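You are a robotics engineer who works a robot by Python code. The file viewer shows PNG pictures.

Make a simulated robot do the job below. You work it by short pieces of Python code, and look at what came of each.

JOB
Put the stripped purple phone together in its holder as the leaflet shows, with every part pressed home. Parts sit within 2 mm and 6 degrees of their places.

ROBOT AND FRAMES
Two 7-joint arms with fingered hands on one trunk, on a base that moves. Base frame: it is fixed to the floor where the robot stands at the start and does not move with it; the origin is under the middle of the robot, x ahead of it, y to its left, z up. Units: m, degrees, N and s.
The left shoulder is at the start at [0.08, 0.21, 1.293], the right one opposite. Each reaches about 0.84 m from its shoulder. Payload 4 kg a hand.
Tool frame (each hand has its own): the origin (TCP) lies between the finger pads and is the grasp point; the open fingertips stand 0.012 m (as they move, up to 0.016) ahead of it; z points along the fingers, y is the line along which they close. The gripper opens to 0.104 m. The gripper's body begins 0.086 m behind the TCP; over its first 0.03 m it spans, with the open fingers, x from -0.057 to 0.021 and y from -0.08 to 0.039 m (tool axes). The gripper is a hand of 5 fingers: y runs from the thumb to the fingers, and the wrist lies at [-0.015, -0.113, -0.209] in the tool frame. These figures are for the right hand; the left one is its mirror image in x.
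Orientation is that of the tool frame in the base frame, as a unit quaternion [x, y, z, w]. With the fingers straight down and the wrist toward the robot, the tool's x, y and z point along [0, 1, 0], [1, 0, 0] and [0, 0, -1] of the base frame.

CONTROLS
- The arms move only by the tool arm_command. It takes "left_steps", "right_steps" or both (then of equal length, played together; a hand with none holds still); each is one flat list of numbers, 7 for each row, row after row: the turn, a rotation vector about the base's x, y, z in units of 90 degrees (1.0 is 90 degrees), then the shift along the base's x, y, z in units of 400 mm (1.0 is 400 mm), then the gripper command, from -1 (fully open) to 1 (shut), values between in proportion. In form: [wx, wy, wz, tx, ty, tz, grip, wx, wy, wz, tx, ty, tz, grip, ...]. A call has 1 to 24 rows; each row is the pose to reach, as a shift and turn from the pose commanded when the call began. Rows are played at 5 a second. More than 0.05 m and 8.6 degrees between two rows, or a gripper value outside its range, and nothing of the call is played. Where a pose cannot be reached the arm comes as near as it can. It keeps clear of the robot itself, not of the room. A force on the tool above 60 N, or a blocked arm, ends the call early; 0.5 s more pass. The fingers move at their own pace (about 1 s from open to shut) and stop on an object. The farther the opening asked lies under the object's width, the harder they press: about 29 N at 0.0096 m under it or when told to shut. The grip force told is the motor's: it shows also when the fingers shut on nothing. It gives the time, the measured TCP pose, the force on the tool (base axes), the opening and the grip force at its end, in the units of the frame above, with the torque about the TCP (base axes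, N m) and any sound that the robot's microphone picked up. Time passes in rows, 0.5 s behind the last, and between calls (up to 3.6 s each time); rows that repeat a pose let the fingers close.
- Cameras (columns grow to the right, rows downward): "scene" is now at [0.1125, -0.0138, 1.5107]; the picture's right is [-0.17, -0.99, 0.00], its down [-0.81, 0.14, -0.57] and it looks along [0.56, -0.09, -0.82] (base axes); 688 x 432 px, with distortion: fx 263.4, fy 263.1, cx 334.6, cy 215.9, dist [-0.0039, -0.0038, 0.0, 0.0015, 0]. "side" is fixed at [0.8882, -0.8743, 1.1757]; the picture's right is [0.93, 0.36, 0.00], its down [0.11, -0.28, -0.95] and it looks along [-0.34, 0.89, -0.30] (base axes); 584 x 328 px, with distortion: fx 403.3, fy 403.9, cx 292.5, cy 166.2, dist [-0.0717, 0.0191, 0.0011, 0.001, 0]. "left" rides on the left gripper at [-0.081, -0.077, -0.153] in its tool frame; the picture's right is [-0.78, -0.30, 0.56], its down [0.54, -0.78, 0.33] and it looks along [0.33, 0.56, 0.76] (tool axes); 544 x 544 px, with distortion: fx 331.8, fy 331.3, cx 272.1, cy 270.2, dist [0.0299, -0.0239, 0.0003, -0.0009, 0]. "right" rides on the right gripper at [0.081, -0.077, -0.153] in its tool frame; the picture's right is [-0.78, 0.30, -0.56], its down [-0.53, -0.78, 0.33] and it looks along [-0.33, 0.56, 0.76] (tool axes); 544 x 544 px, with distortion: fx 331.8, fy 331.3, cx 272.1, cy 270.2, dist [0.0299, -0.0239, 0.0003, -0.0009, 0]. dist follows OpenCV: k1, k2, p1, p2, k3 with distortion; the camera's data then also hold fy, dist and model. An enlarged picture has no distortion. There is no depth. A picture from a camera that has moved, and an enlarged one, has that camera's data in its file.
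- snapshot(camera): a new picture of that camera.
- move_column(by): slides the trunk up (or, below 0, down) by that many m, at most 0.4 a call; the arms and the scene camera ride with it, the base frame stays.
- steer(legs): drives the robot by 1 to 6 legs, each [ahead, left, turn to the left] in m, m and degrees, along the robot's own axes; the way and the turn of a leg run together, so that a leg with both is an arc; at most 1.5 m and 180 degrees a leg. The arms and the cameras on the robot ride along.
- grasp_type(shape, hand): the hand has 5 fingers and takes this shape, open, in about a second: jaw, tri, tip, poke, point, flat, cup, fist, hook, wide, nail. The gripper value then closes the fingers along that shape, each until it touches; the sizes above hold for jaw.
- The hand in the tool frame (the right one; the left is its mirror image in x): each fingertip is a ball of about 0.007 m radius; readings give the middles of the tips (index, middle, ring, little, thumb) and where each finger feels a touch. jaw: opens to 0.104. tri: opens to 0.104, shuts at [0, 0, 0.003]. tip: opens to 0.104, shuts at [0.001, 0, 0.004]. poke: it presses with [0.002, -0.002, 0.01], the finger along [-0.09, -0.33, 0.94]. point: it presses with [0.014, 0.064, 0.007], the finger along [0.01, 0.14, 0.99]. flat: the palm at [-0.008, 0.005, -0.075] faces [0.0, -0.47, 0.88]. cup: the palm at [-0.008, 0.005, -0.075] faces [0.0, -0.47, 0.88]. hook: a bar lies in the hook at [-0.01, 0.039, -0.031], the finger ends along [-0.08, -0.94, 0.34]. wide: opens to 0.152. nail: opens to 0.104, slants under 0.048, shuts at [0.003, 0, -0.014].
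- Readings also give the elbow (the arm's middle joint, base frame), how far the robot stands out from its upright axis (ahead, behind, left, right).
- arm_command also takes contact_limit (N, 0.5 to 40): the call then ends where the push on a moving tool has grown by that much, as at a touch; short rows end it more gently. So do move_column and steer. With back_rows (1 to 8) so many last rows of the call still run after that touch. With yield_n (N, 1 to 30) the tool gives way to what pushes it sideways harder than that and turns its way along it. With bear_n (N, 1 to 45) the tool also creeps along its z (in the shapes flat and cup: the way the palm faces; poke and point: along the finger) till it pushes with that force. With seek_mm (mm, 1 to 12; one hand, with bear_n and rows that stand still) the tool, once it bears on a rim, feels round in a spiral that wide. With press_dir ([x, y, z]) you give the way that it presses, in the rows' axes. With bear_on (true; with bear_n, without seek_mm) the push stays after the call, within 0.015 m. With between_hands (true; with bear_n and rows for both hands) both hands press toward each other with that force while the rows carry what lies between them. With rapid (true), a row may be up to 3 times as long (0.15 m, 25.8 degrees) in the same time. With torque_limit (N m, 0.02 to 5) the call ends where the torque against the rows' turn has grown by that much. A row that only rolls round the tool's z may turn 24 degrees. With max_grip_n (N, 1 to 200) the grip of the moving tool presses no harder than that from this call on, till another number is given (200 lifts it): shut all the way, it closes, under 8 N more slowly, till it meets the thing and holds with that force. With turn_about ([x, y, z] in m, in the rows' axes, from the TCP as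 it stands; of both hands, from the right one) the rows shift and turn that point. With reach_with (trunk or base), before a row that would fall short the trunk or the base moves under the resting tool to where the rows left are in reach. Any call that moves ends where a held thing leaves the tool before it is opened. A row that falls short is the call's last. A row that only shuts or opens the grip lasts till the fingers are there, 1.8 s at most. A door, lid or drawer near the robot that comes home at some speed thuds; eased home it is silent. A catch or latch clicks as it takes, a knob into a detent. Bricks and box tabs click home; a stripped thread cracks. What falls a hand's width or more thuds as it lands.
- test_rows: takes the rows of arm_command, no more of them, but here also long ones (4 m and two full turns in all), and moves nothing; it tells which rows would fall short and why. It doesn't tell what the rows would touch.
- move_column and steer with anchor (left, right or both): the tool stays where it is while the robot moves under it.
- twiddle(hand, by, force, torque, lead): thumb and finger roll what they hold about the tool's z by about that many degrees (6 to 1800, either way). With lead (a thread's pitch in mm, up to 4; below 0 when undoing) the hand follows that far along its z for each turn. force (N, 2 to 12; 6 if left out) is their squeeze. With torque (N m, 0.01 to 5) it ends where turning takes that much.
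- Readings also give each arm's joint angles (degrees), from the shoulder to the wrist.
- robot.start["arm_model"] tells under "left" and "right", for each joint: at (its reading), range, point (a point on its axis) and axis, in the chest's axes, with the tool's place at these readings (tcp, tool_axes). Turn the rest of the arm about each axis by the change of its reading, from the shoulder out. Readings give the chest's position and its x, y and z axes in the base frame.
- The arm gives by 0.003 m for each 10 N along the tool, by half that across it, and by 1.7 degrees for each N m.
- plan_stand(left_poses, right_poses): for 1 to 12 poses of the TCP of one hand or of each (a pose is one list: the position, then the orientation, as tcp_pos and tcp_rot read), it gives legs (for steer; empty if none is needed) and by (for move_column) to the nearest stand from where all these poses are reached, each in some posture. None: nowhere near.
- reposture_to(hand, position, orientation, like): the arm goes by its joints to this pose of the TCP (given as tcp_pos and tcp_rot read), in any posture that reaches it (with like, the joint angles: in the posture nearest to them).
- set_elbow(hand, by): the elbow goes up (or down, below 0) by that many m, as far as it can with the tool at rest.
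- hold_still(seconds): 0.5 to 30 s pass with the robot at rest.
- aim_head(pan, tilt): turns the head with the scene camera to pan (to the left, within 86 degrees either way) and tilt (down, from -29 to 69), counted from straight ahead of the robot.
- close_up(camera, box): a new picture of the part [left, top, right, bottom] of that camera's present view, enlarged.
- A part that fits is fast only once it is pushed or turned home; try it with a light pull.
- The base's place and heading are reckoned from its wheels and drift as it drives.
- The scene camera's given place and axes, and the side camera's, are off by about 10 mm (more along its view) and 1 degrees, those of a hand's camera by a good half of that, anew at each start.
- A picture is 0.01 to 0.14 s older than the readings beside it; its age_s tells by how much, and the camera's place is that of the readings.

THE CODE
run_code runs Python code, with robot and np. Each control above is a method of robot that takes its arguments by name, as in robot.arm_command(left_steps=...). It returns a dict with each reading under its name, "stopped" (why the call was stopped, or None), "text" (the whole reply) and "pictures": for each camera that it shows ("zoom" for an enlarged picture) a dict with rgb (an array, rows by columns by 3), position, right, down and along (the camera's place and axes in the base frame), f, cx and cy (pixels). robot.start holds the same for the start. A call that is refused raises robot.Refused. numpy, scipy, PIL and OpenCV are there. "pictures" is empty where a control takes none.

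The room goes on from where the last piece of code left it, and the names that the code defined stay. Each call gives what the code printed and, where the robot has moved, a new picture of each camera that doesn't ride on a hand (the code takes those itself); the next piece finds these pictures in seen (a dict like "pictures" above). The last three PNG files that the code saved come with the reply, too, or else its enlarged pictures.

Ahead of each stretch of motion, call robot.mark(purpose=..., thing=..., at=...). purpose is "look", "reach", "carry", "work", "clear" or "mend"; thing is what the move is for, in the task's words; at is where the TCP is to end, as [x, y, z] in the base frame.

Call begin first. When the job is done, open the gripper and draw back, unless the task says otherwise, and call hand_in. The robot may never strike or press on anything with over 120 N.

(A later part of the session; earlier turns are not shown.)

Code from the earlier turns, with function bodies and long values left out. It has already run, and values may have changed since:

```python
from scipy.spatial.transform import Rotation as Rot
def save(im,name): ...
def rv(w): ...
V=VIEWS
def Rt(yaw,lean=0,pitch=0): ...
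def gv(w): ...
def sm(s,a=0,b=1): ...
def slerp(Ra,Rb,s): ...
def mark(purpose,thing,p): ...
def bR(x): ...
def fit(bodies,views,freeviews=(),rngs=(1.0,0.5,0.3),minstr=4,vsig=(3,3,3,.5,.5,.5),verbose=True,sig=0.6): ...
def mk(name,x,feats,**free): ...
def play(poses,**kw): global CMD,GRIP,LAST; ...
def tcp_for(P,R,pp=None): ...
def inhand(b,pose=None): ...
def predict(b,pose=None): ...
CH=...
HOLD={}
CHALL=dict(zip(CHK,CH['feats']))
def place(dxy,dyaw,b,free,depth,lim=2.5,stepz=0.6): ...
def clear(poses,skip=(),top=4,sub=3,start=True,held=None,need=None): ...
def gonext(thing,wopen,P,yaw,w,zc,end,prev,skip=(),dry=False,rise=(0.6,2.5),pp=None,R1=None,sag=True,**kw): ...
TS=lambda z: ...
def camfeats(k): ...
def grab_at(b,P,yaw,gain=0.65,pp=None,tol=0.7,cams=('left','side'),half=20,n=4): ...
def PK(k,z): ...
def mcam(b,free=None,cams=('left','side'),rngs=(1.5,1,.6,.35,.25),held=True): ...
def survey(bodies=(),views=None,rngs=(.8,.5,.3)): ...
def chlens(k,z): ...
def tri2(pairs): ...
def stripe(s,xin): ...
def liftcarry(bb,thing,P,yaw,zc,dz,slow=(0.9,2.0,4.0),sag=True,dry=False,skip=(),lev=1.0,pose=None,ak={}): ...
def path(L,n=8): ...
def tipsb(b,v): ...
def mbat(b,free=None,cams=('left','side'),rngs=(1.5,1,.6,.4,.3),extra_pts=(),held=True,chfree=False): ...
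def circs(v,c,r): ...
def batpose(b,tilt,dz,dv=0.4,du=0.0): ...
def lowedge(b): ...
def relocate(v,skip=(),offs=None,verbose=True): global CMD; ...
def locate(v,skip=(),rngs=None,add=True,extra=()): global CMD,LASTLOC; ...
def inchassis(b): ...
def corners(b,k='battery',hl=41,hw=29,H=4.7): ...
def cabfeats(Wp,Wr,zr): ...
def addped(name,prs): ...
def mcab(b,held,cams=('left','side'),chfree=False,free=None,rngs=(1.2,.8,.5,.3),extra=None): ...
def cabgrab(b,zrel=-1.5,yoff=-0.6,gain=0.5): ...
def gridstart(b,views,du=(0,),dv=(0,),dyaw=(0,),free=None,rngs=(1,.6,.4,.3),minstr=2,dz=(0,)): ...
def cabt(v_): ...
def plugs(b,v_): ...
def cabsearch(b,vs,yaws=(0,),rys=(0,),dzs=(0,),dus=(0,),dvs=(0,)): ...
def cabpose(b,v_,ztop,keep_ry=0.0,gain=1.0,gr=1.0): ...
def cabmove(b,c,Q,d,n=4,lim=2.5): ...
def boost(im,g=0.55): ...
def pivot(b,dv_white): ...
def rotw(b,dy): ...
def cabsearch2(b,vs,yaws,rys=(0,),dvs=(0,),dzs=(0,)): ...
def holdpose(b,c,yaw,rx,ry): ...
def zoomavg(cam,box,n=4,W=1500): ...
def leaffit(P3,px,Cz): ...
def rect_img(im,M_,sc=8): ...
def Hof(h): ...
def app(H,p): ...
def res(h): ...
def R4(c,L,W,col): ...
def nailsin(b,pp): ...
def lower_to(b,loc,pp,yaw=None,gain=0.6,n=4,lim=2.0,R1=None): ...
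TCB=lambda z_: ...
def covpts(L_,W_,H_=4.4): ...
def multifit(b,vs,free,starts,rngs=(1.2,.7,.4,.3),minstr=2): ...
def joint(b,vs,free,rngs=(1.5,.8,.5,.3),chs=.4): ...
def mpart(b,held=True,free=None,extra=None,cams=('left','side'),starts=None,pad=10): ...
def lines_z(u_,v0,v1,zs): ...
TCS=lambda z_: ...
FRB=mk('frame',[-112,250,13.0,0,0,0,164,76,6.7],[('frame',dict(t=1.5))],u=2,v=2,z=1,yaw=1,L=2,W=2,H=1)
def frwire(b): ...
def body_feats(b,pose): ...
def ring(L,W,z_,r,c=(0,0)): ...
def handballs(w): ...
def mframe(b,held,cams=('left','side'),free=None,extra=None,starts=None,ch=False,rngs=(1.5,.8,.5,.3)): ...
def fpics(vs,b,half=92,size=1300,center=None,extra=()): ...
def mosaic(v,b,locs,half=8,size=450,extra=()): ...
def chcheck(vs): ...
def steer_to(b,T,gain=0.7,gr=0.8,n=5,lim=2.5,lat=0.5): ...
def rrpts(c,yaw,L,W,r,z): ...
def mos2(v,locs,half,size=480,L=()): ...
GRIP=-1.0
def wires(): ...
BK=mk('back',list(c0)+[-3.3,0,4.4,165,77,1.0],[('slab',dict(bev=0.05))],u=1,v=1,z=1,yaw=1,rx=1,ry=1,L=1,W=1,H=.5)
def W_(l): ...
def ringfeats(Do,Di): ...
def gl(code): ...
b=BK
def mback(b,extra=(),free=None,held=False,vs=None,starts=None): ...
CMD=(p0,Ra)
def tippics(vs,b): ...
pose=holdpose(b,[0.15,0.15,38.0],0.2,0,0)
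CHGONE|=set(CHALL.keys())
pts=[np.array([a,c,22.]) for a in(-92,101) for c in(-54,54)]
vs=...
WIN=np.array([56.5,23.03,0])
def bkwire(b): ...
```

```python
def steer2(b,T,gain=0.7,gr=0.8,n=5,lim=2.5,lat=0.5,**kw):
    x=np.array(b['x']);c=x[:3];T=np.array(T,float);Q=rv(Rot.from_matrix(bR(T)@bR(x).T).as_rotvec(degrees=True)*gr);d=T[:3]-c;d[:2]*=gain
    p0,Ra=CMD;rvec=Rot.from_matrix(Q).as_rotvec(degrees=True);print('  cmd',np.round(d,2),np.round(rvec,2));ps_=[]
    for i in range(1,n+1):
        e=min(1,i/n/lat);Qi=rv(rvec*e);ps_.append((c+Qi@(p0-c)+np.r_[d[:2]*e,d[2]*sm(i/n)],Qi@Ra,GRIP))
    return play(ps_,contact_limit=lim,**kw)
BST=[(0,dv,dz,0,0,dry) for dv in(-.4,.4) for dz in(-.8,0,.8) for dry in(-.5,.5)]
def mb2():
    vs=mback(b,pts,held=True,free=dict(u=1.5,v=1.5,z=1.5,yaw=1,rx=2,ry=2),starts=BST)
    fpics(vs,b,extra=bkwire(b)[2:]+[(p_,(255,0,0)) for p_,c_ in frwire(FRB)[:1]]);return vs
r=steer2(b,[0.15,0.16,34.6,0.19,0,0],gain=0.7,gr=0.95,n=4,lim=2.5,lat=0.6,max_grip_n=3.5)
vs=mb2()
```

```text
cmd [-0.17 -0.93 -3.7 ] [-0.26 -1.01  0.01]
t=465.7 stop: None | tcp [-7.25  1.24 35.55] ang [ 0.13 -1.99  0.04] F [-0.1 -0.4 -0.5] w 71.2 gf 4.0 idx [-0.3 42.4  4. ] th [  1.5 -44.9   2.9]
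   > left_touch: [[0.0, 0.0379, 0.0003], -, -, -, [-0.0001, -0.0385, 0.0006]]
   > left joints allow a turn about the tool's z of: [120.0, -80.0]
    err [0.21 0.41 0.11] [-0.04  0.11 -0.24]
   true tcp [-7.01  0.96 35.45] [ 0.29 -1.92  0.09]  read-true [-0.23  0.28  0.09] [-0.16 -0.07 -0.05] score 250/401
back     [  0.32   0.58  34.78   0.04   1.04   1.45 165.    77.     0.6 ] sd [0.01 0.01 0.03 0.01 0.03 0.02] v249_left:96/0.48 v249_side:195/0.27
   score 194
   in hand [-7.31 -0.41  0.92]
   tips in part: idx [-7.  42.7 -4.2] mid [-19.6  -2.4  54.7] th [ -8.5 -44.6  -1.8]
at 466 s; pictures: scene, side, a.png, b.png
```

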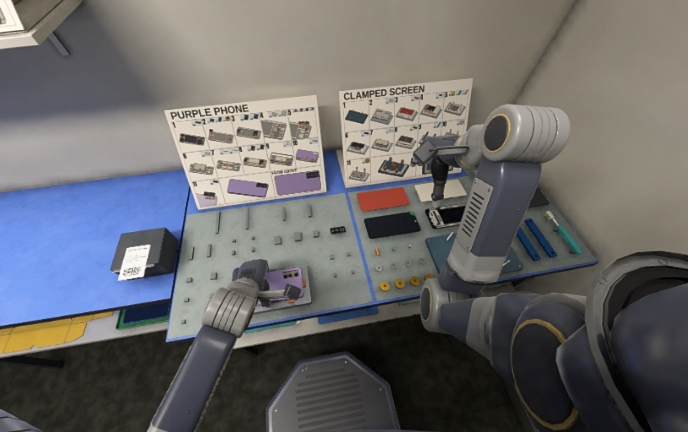

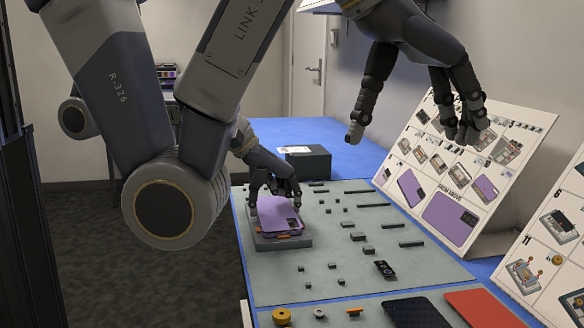

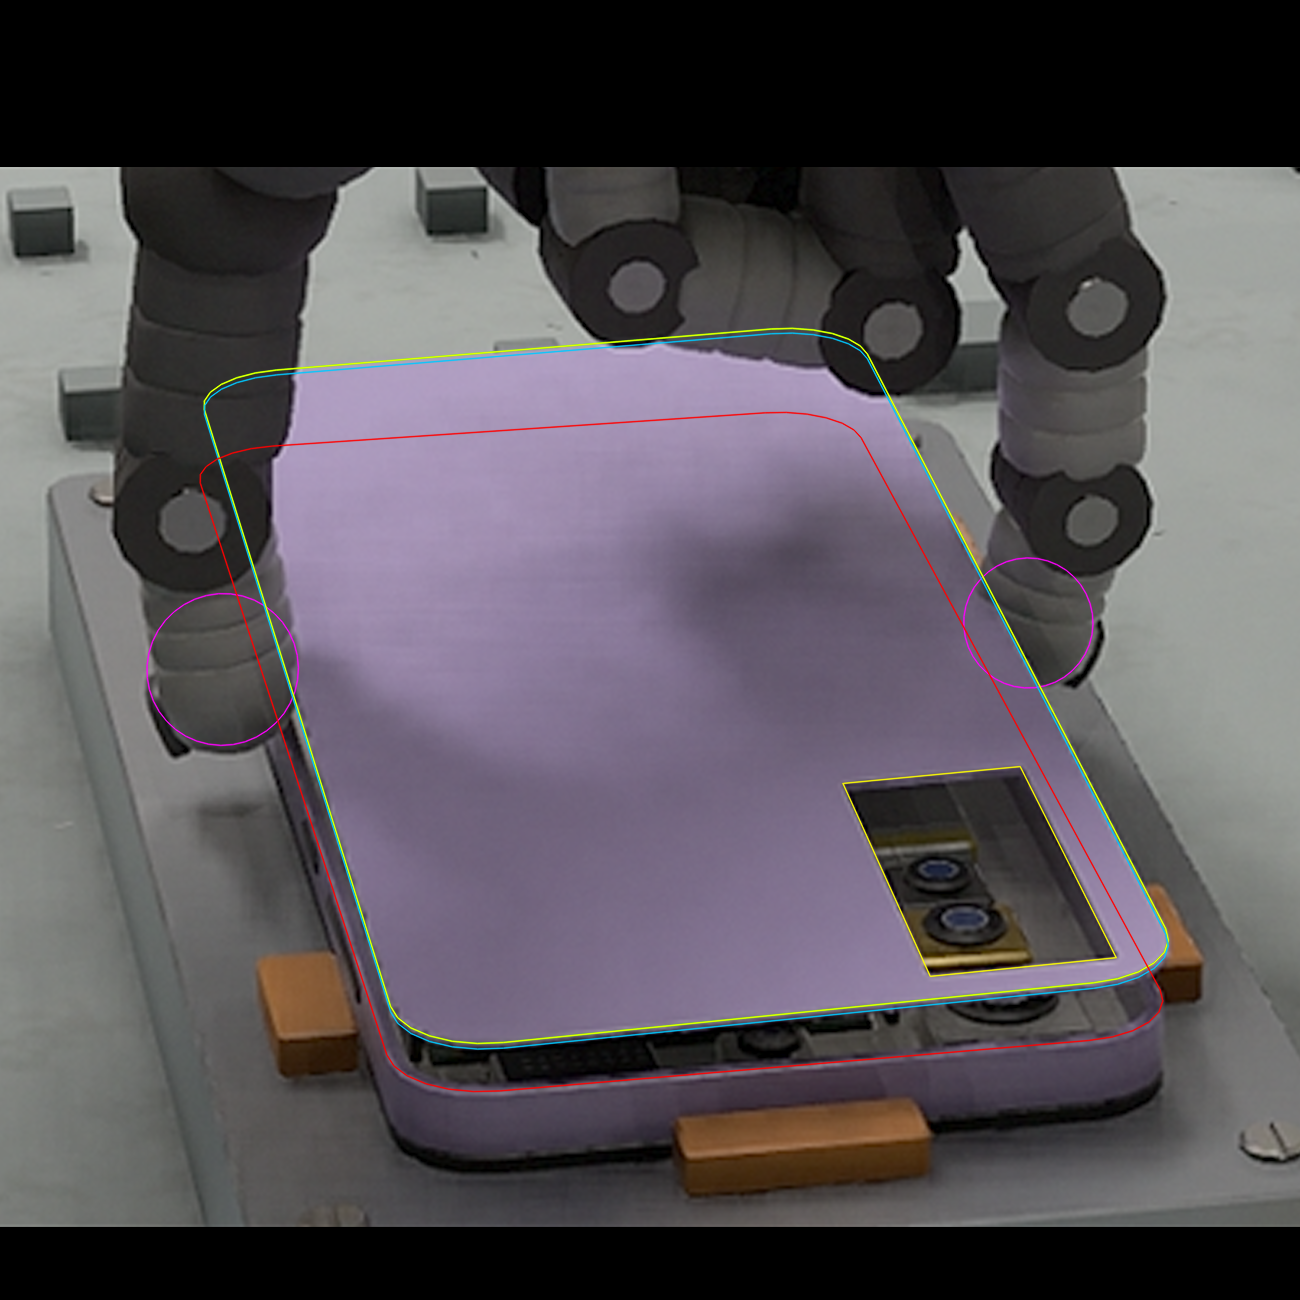

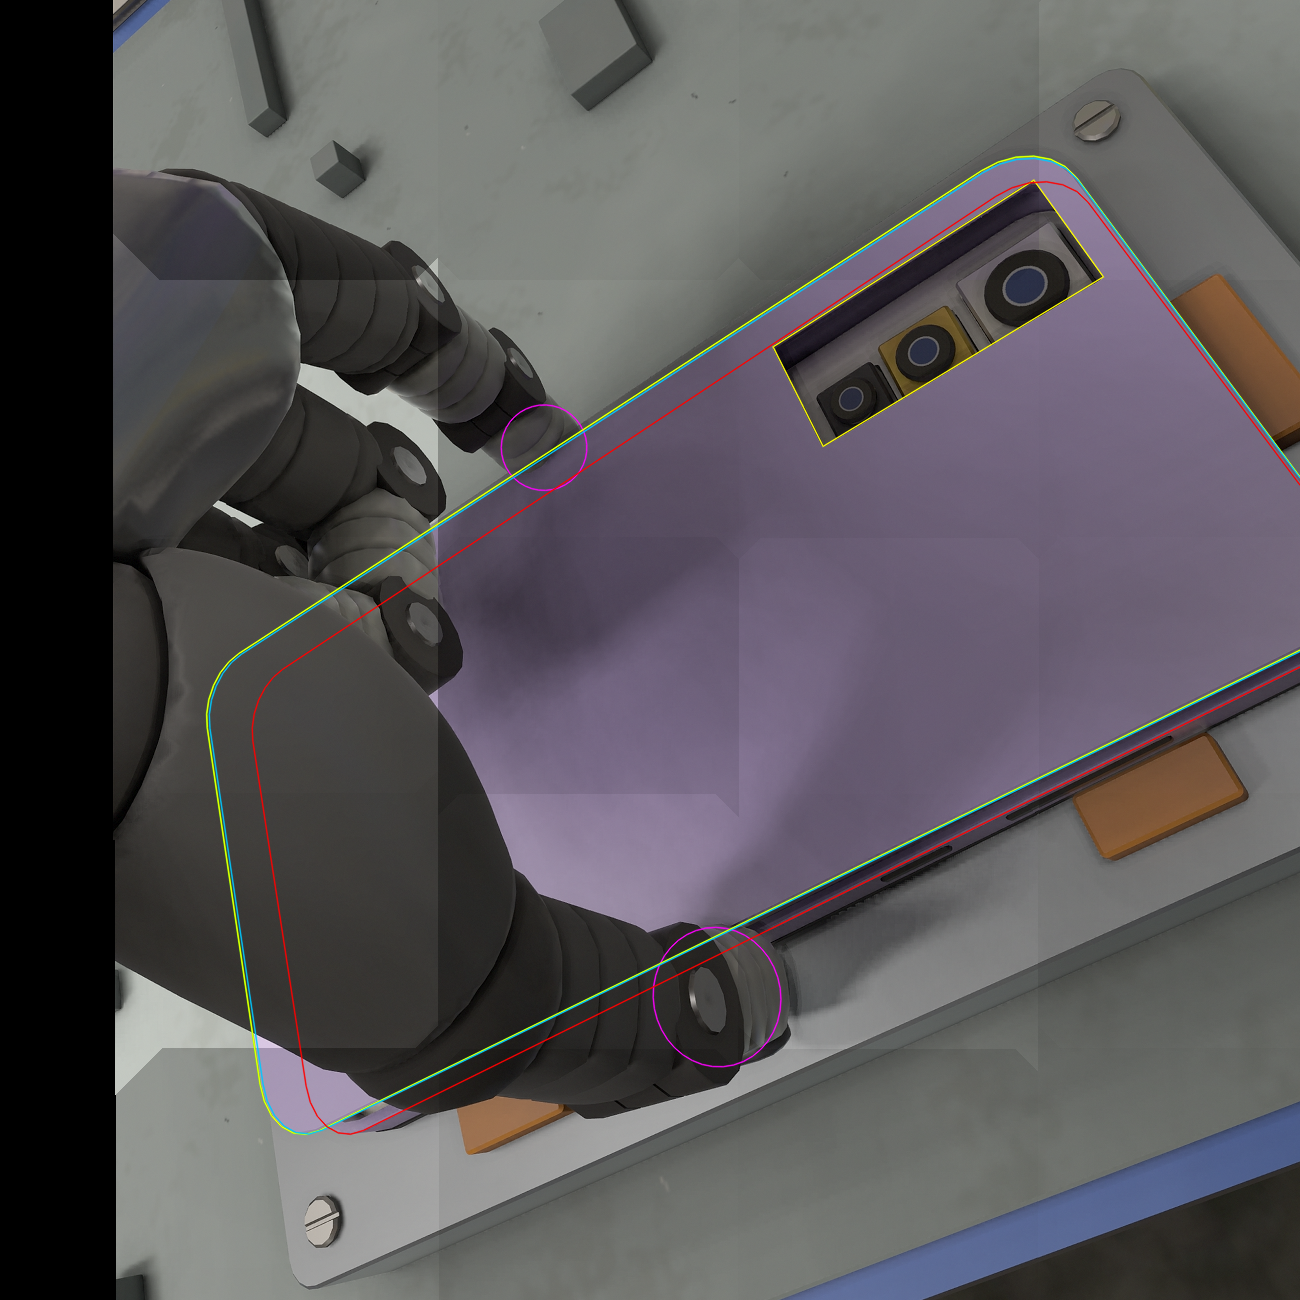

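```python
r=steer2(b,[0.15,0.16,31.0,0.19,0,-0.1],gain=0.7,gr=0.9,n=4,lim=7,lat=0.5)
vs=mb2()
```

```text
cmd [-0.12 -0.3  -3.78] [-0.93 -1.39  0.12]
t=466.9 stop: None | tcp [-6.94  0.07 33.65] ang [ 0.25 -3.29 -0.7 ] F [-0.8  0.6  0.7] w 70.0 gf 3.7 idx [ 0.6 42.8  4.5] th [  1.3 -44.6   3.1]
   > left_touch: [[-0.0012, 0.0372, 0.0018], -, -, -, [-0.0001, -0.0387, 0.0027]]
   > left joints allow a turn about the tool's z of: [120.0, -80.0]
    err [ 0.21 -0.59  2.15] [ 0.15  0.02 -0.2 ]
   true tcp [-6.82  0.71 33.06] [ 0.33 -3.24 -0.74]  read-true [-0.13 -0.64  0.59] [-0.09 -0.05  0.04] score 259/406
back     [  0.5    0.6   32.72   0.04   0.07   1.26 165.    77.     0.6 ] sd [0.01 0.01 0.03 0.01 0.03 0.02] v250_left:99/0.60 v250_side:195/0.30
   score 191
   in hand [-7.29 -0.14  0.75]
   tips in part: idx [-7.7 42.8 -5. ] mid [-20.7  -2.8  54.1] th [ -8.2 -44.5  -2.4]
at 467 s; pictures: scene, side, a.png, b.png
```

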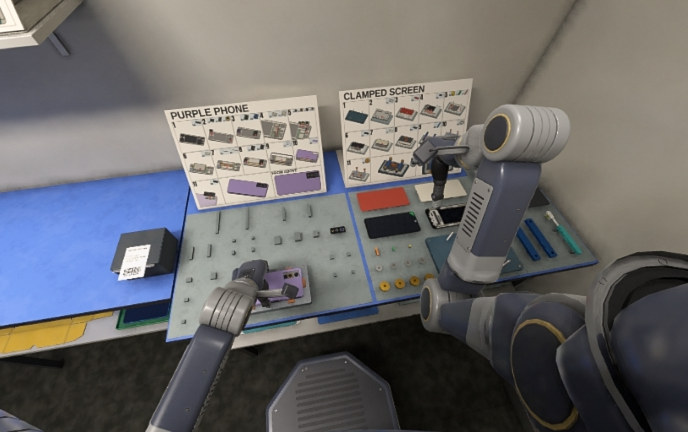

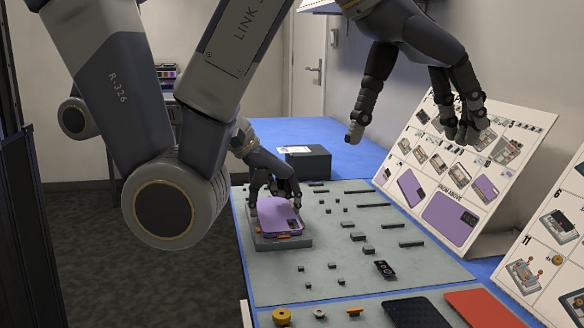

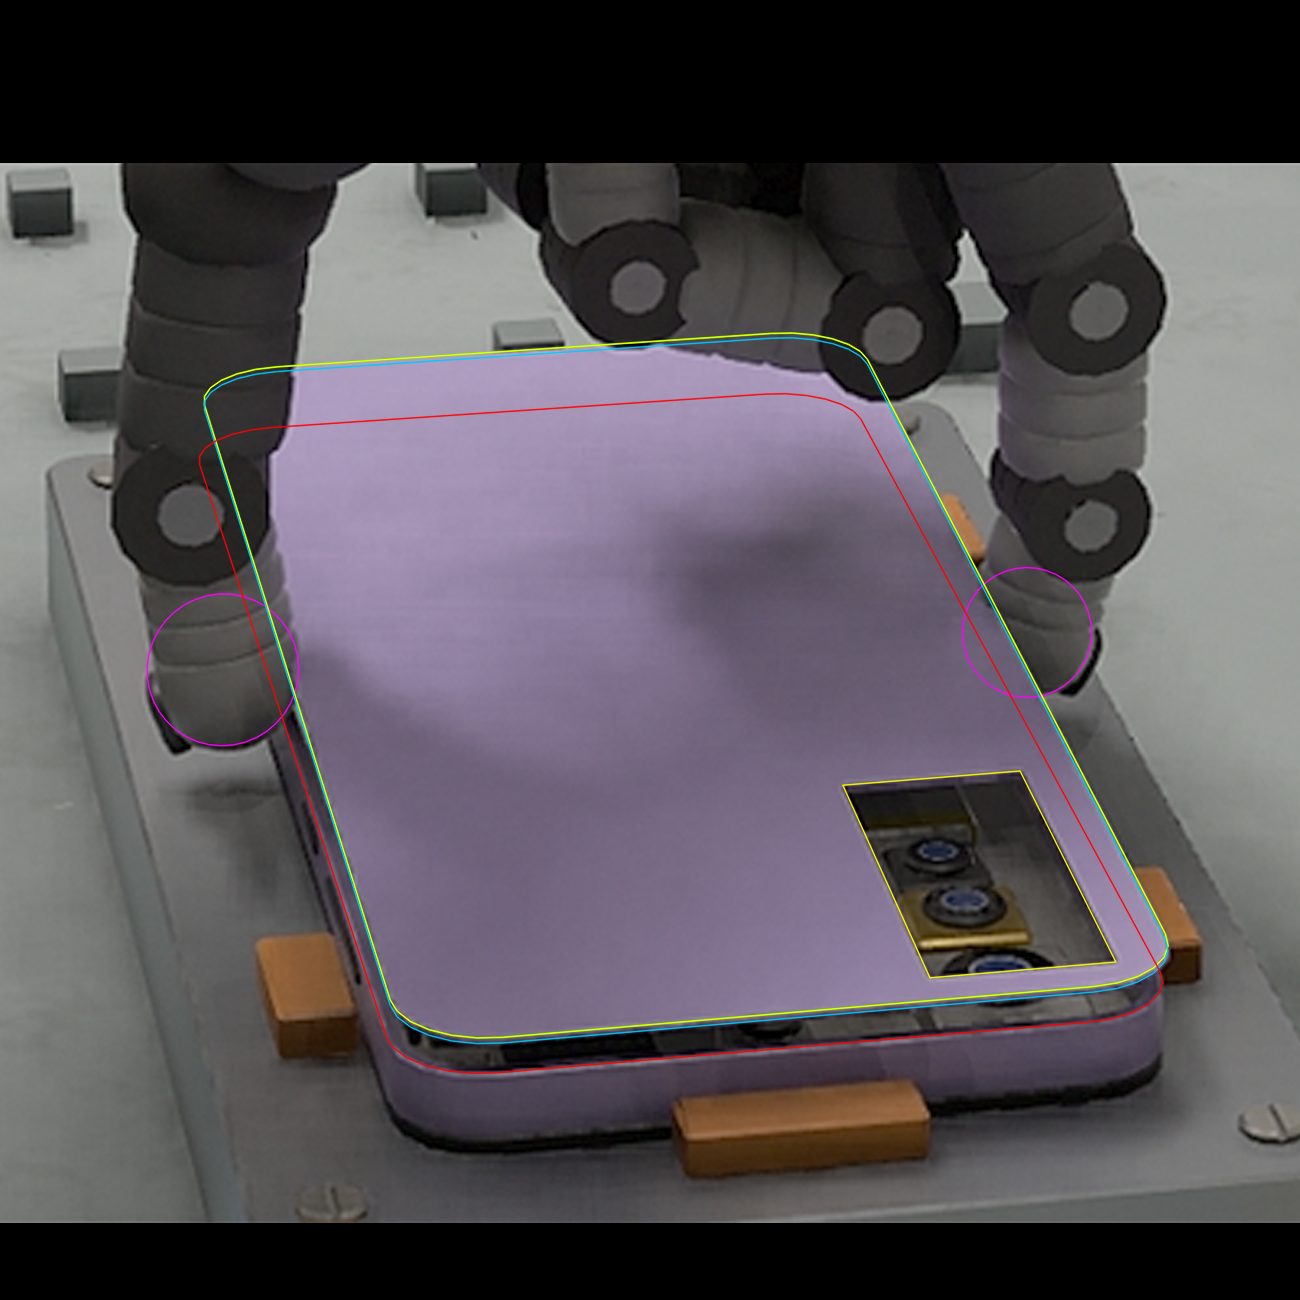

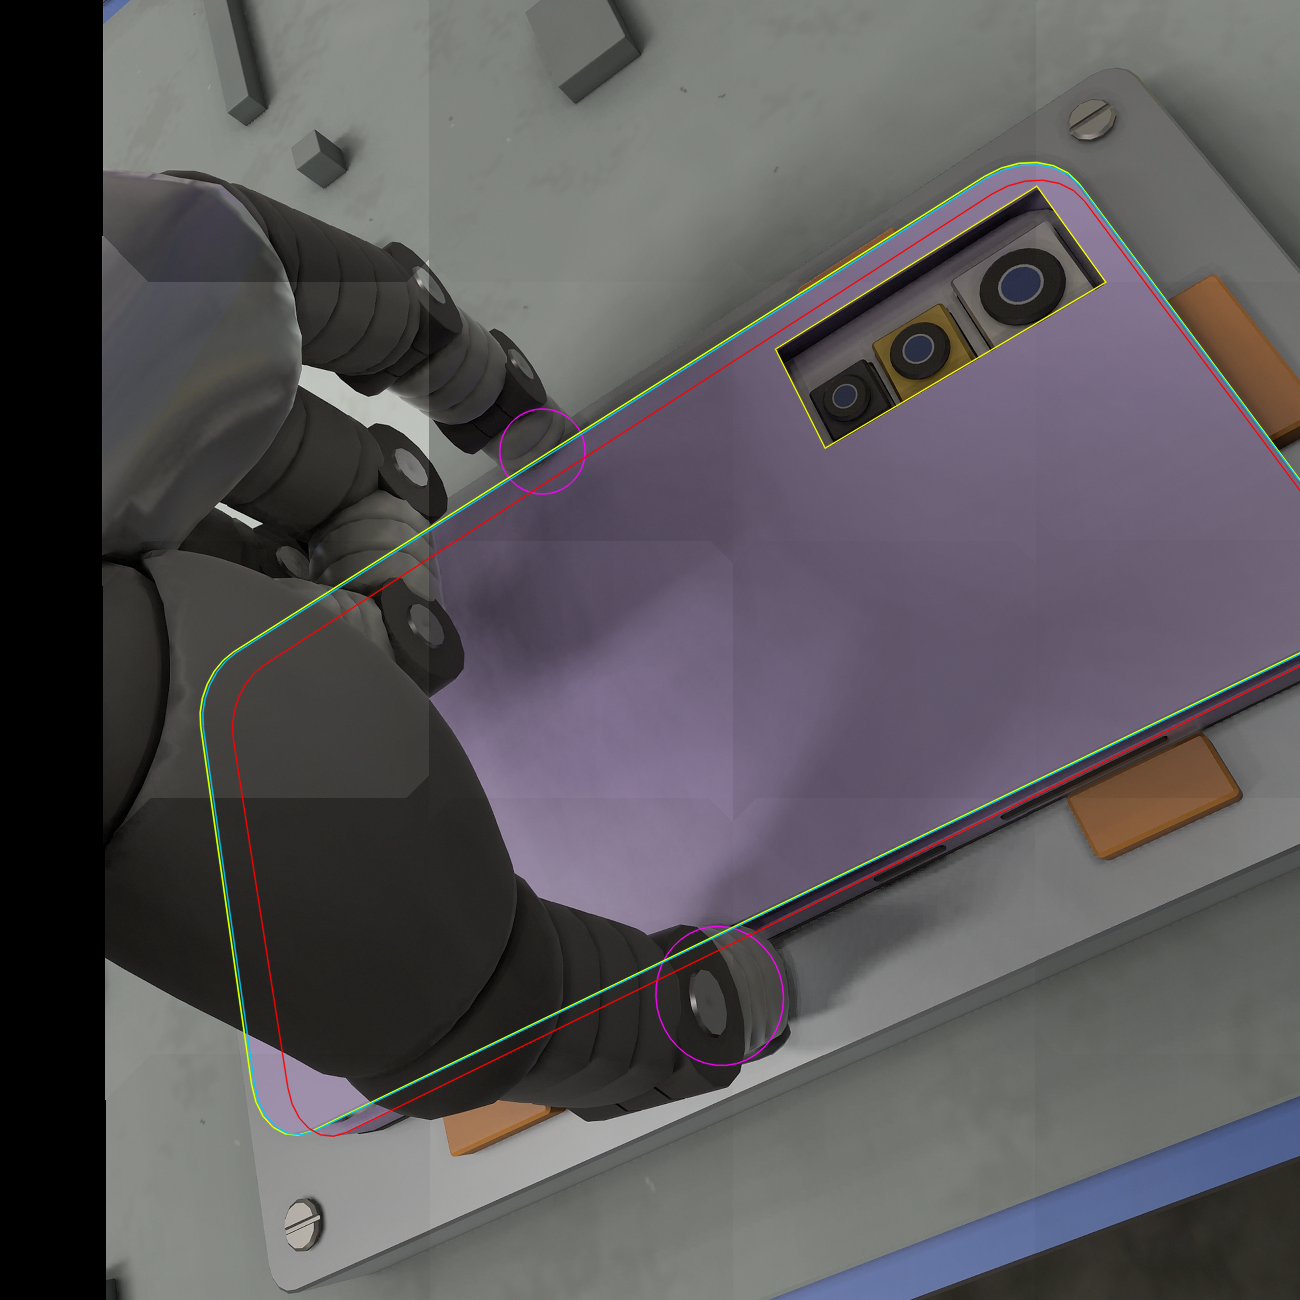

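```python
p0,Ra=CMD
c=np.array(b['x'][:3]);Q=rv([0,0,0.12]);p1=c+Q@(p0-c)+[-0.35,-0.35,0]
ps_=[((p0+p1)/2-[0,0,0.4],slerp(Ra,Q@Ra,.5),GRIP),(p1-[0,0,1.1],Q@Ra,GRIP)]+[(p1-[0,0,1.1+0.8*i],Q@Ra,GRIP) for i in range(1,5)]
r=play(ps_,contact_limit=4.5)
BST=[(0,dv,dz,0,0,dry) for dv in(-.4,.4) for dz in(-.5,.3,1.1) for dry in(-1.2,-.5,.2)]
vs=mb2()
```

```text
t=468.8 stop: stopped in row 6 (left hand): the force on the tool changed by as much as was asked; the commanded pose now lies on the row's line, as far along as the tool got | tcp [-7.06 -1.53 30.74] ang [ 0.14 -3.38 -0.39] F [-0.5  0.6  1.9] w 69.6 gf 3.5 idx [-0.4 42.2  2.8] th [  1.3 -44.6   3.1]
   > left_touch: [[0.0011, 0.0376, 0.0026], -, -, -, [0.0018, -0.0388, 0.0017]]
   > left joints allow a turn about the tool's z of: [120.0, -80.0]
   > stopped in row 6 (left hand): the force on the tool changed by as much as was asked; the commanded pose now lies on the row's line, as far along as the tool got
    err [ 0.11 -1.88  1.99] [ 0.35 -0.14 -0.3 ]
   true tcp [-6.55  0.02 29.94] [ 0.27 -3.34 -0.48]  read-true [-0.5  -1.56  0.8 ] [-0.14 -0.04  0.1 ] score 261/414
back     [  0.52   0.14  29.69  -0.08   0.27   0.45 165.    77.     0.6 ] sd [0.01 0.01 0.03 0.01 0.03 0.02] v251_left:114/0.65 v251_side:188/0.32
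   score 185
   in hand [-7.04  0.09  0.67]
   tips in part: idx [-6.7 42.  -3.1] mid [-19.8  -3.1  54.3] th [ -7.9 -44.8  -2.4]
at 469 s; pictures: scene, side, a.png, b.png
```

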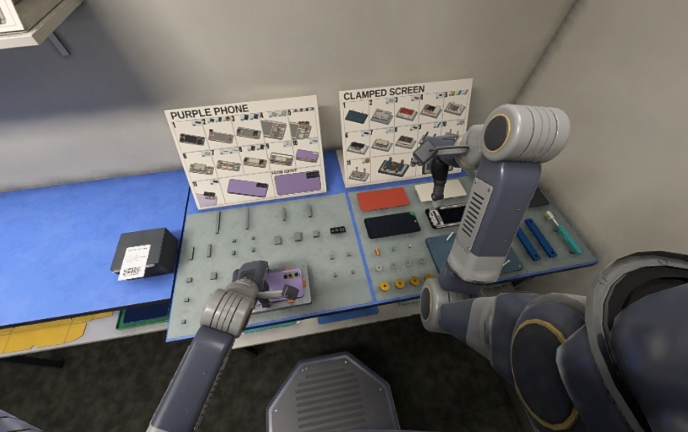

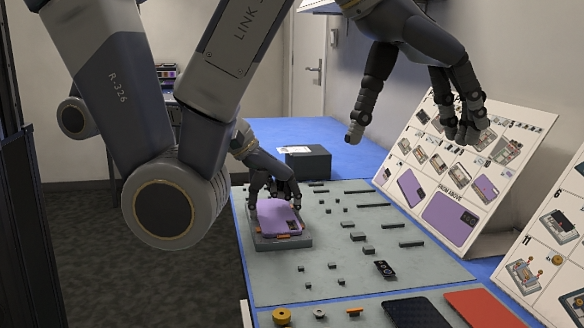

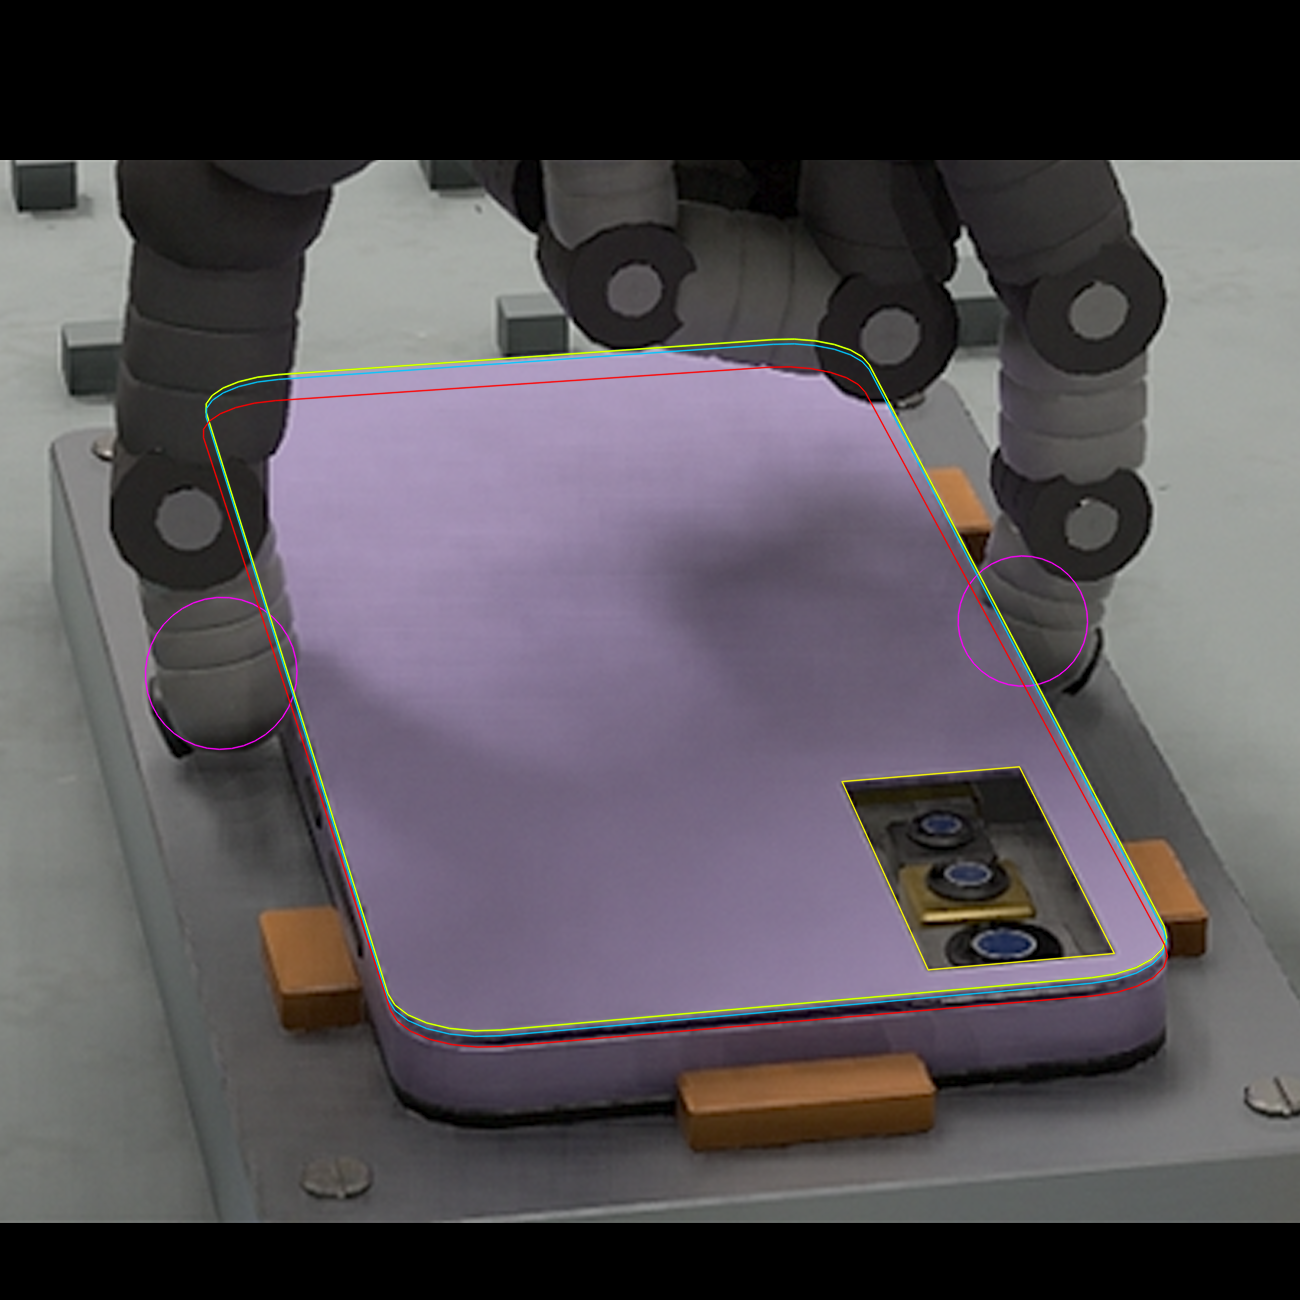

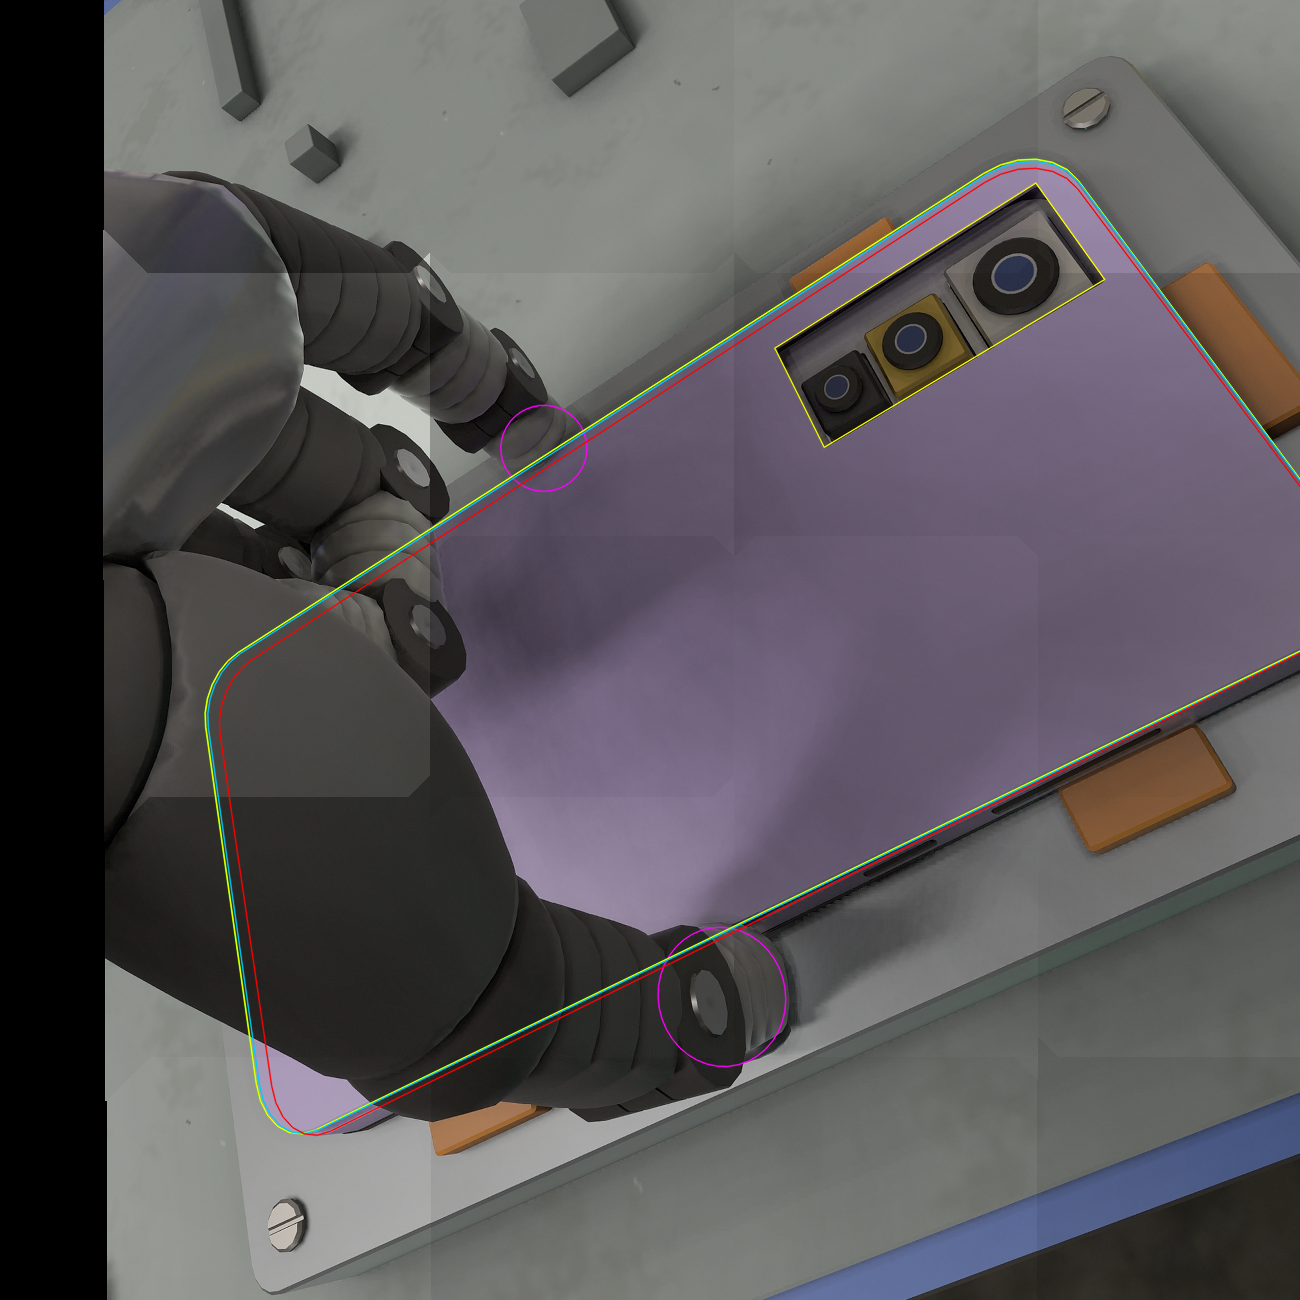

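```python
def phone(vs,pr=True):
    c0=list(CH['x']);ks=[k for k in CHALL if k.startswith(('lb_cam','lw_cam'))]
    t=mk('lens',c0,[CHALL[k] for k in ks],u=.5,v=.5);fit([t],vs[:1],rngs=(.8,.5,.3),minstr=2,verbose=False)
    t2=mk('lens',c0,[CHALL[k] for k in ks],u=.5,v=.5);fit([t2],vs[1:2],rngs=(.8,.5,.3),minstr=2,verbose=False)
    f=mk('fr',[c0[0],c0[1],26.93,c0[3],0,0,165,77,6.7],[('slab',dict(bev=0.08,sides='rb'))],u=.5,v=.5,yaw=.3);fit([f],vs,rngs=(.6,.4,.3),minstr=2,verbose=False)
    x=np.array(b['x']);wc=x[:3]+bR(x)@WIN;lc=np.array(t['x'][:3])+rv([0,0,t['x'][3]])@[56.5,23.03,0]
    print('   lens(left)',np.round(t['x'][:2],2),'lens(side)',np.round(t2['x'][:2],2),'frame',np.round([f['x'][i] for i in(0,1,3)],2),' window-lens',np.round((wc-lc)[:2],2))
    return f
for k in ('v240_left','v239_left'):
    f=phone([V[k],V[k.replace('left','side')]])
f=phone(vs)
vl,vd=vs[:2]
save(np.vstack([mos2(vd,[[80,-32,27],[82,0,27],[80,33,27]],8),mos2(vl,[[79,-25,27],[45,-38,27],[-76,-34,28]],8)]),'a.png')
```

```text
lens(left) [0.11 0.14] lens(side) [0.34 0.15] frame [0.2  0.05 0.16]  window-lens [ 0.54 -0.31]
   lens(left) [0.01 0.13] lens(side) [0.27 0.1 ] frame [ 0.37 -0.04  0.18]  window-lens [ 0.63 -0.3 ]
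   lens(left) [ 0.16 -0.1 ] lens(side) [ 0.4 -0. ] frame [ 0.72 -0.1   0.13]  window-lens [ 0.49 -0.07]
at 469 s; pictures: a.png
```

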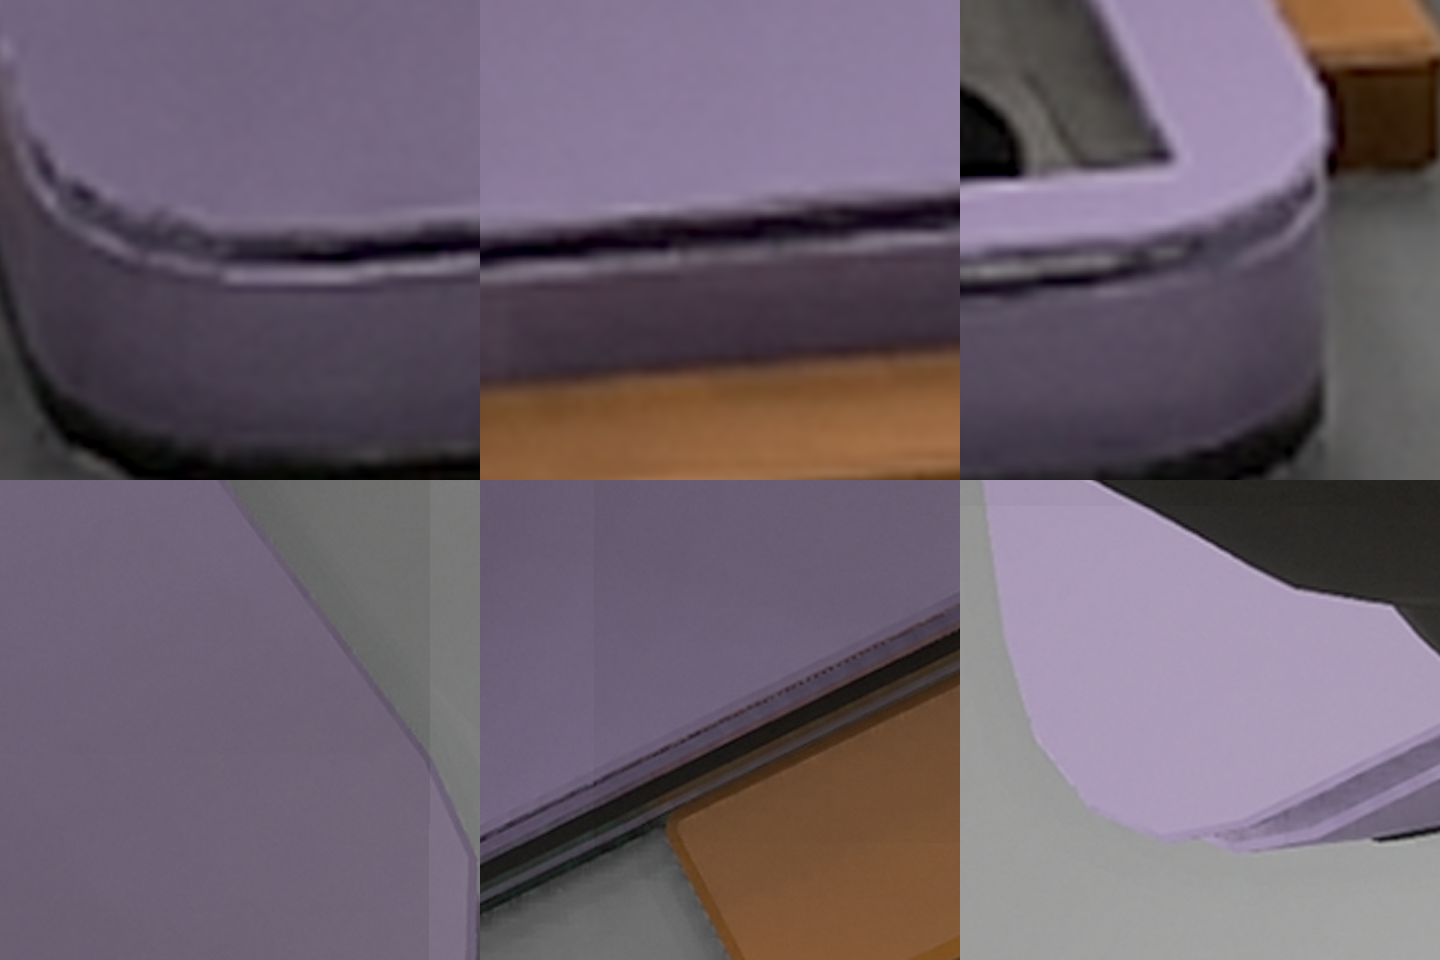

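```python
CH['x'][0],CH['x'][1],CH['x'][3]=0.2,-0.02,0.17
p0,Ra=CMD
R1=Rt(0.1,0,0.0);PPB=np.array([0.3,-1.0,11.6])
pt=tcp_for(np.array([-1.0,0.0,29.1+2.8]),R1,PPB);print(pt)
mark('work','back cover',pt-[0,0,4])
g1=gv(85);g2=gv(58)
r=play([(p0,Ra,g1),(p0,Ra,g1)])
if r['left_gripper_width']>0.080 and r['left_gripper_force']<1:
    CMD=(p0,Ra)
    ps_=[(p0+[0,0,3],Ra,g1),(p0+[0.5,0,8.5],slerp(Ra,R1,.15),g1),(np.r_[p0[:2]*.5+pt[:2]*.5,pt[2]],slerp(Ra,R1,.55),g1),(pt+[0,0,0.8],R1,gv(76)),(pt+[0,0,0.4],R1,gv(66)),(pt,R1,g2)]
    r=play(ps_)
b.pop('hold',None);b['x'][2]=29.1;b['x'][4]=0;b['x'][5]=0
def mb3():
    vs=mback(b,pts,held=False,free=dict(u=1.5,v=1.5,z=1.5,yaw=1,rx=2,ry=2),starts=[(du,dv,dz,0,0,0) for du in(-.4,.4) for dv in(-.4,.4) for dz in(-1.2,-.4,.4)])
    phone(vs);fpics(vs,b,extra=bkwire(b)[2:]);vl,vd=vs[:2]
    save(np.vstack([mos2(vd,[[80,-32,27],[82,0,27],[80,33,27]],8),mos2(vl,[[79,-25,27],[45,-38,27],[-76,-34,28]],8)]),'c.png');return vs
vs=mb3()
```

```text
[-0.7017  1.0005 43.5   ]
t=470.6 stop: None | tcp [-7.5  -0.76 29.05] ang [ 0.66 -3.49 -0.6 ] F [ 0.6 -0.4  0. ] w 81.0 gf 0.0 idx [-0.6 49.6  2.6] th [ -0.4 -49.8   3.1]
   > left_mean force: [0.26, -0.01, 0.65]
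   > left joints allow a turn about the tool's z of: [120.0, -80.0]
    err [-0.94 -0.78 -0.9 ] [-0.12 -0.14  0.38]
t=473.0 stop: None | tcp [-1.85  0.5  44.45] ang [ 0.44 -0.19 -0.01] F [-0.9  0.7  0.3] w 58.2 gf 0.0 idx [-0.6 35.8  4.2] th [  0.1 -36.2   2.9]
   > left joints allow a turn about the tool's z of: [120.0, -80.0]
    err [-1.15 -0.5   0.95] [-0.01 -0.19  0.34]
   true tcp [-1.84  0.69 44.52] [ 0.52 -0.1  -0.06]  read-true [-0.01 -0.19 -0.07] [-0.08 -0.09  0.06] score 287/454
back     [  0.03  -0.25  29.     0.41   0.08  -0.   165.    77.     0.6 ] sd [0.01 0.01 0.03 0.01 0.04 0.02] v252_left:81/1.10 v252_side:180/0.18
   score 184
   tips in part: idx [-1.3 36.8 11.2] mid [-11.   -2.9  62.4] th [ -1.9 -35.2  12.7]
   lens(left) [ 0.06 -0.11] lens(side) [ 0.4  -0.05] frame [ 0.14 -0.22  0.15]  window-lens [-0.13  0.1 ]
at 473 s; pictures: scene, side, a.png, b.png, c.png
```

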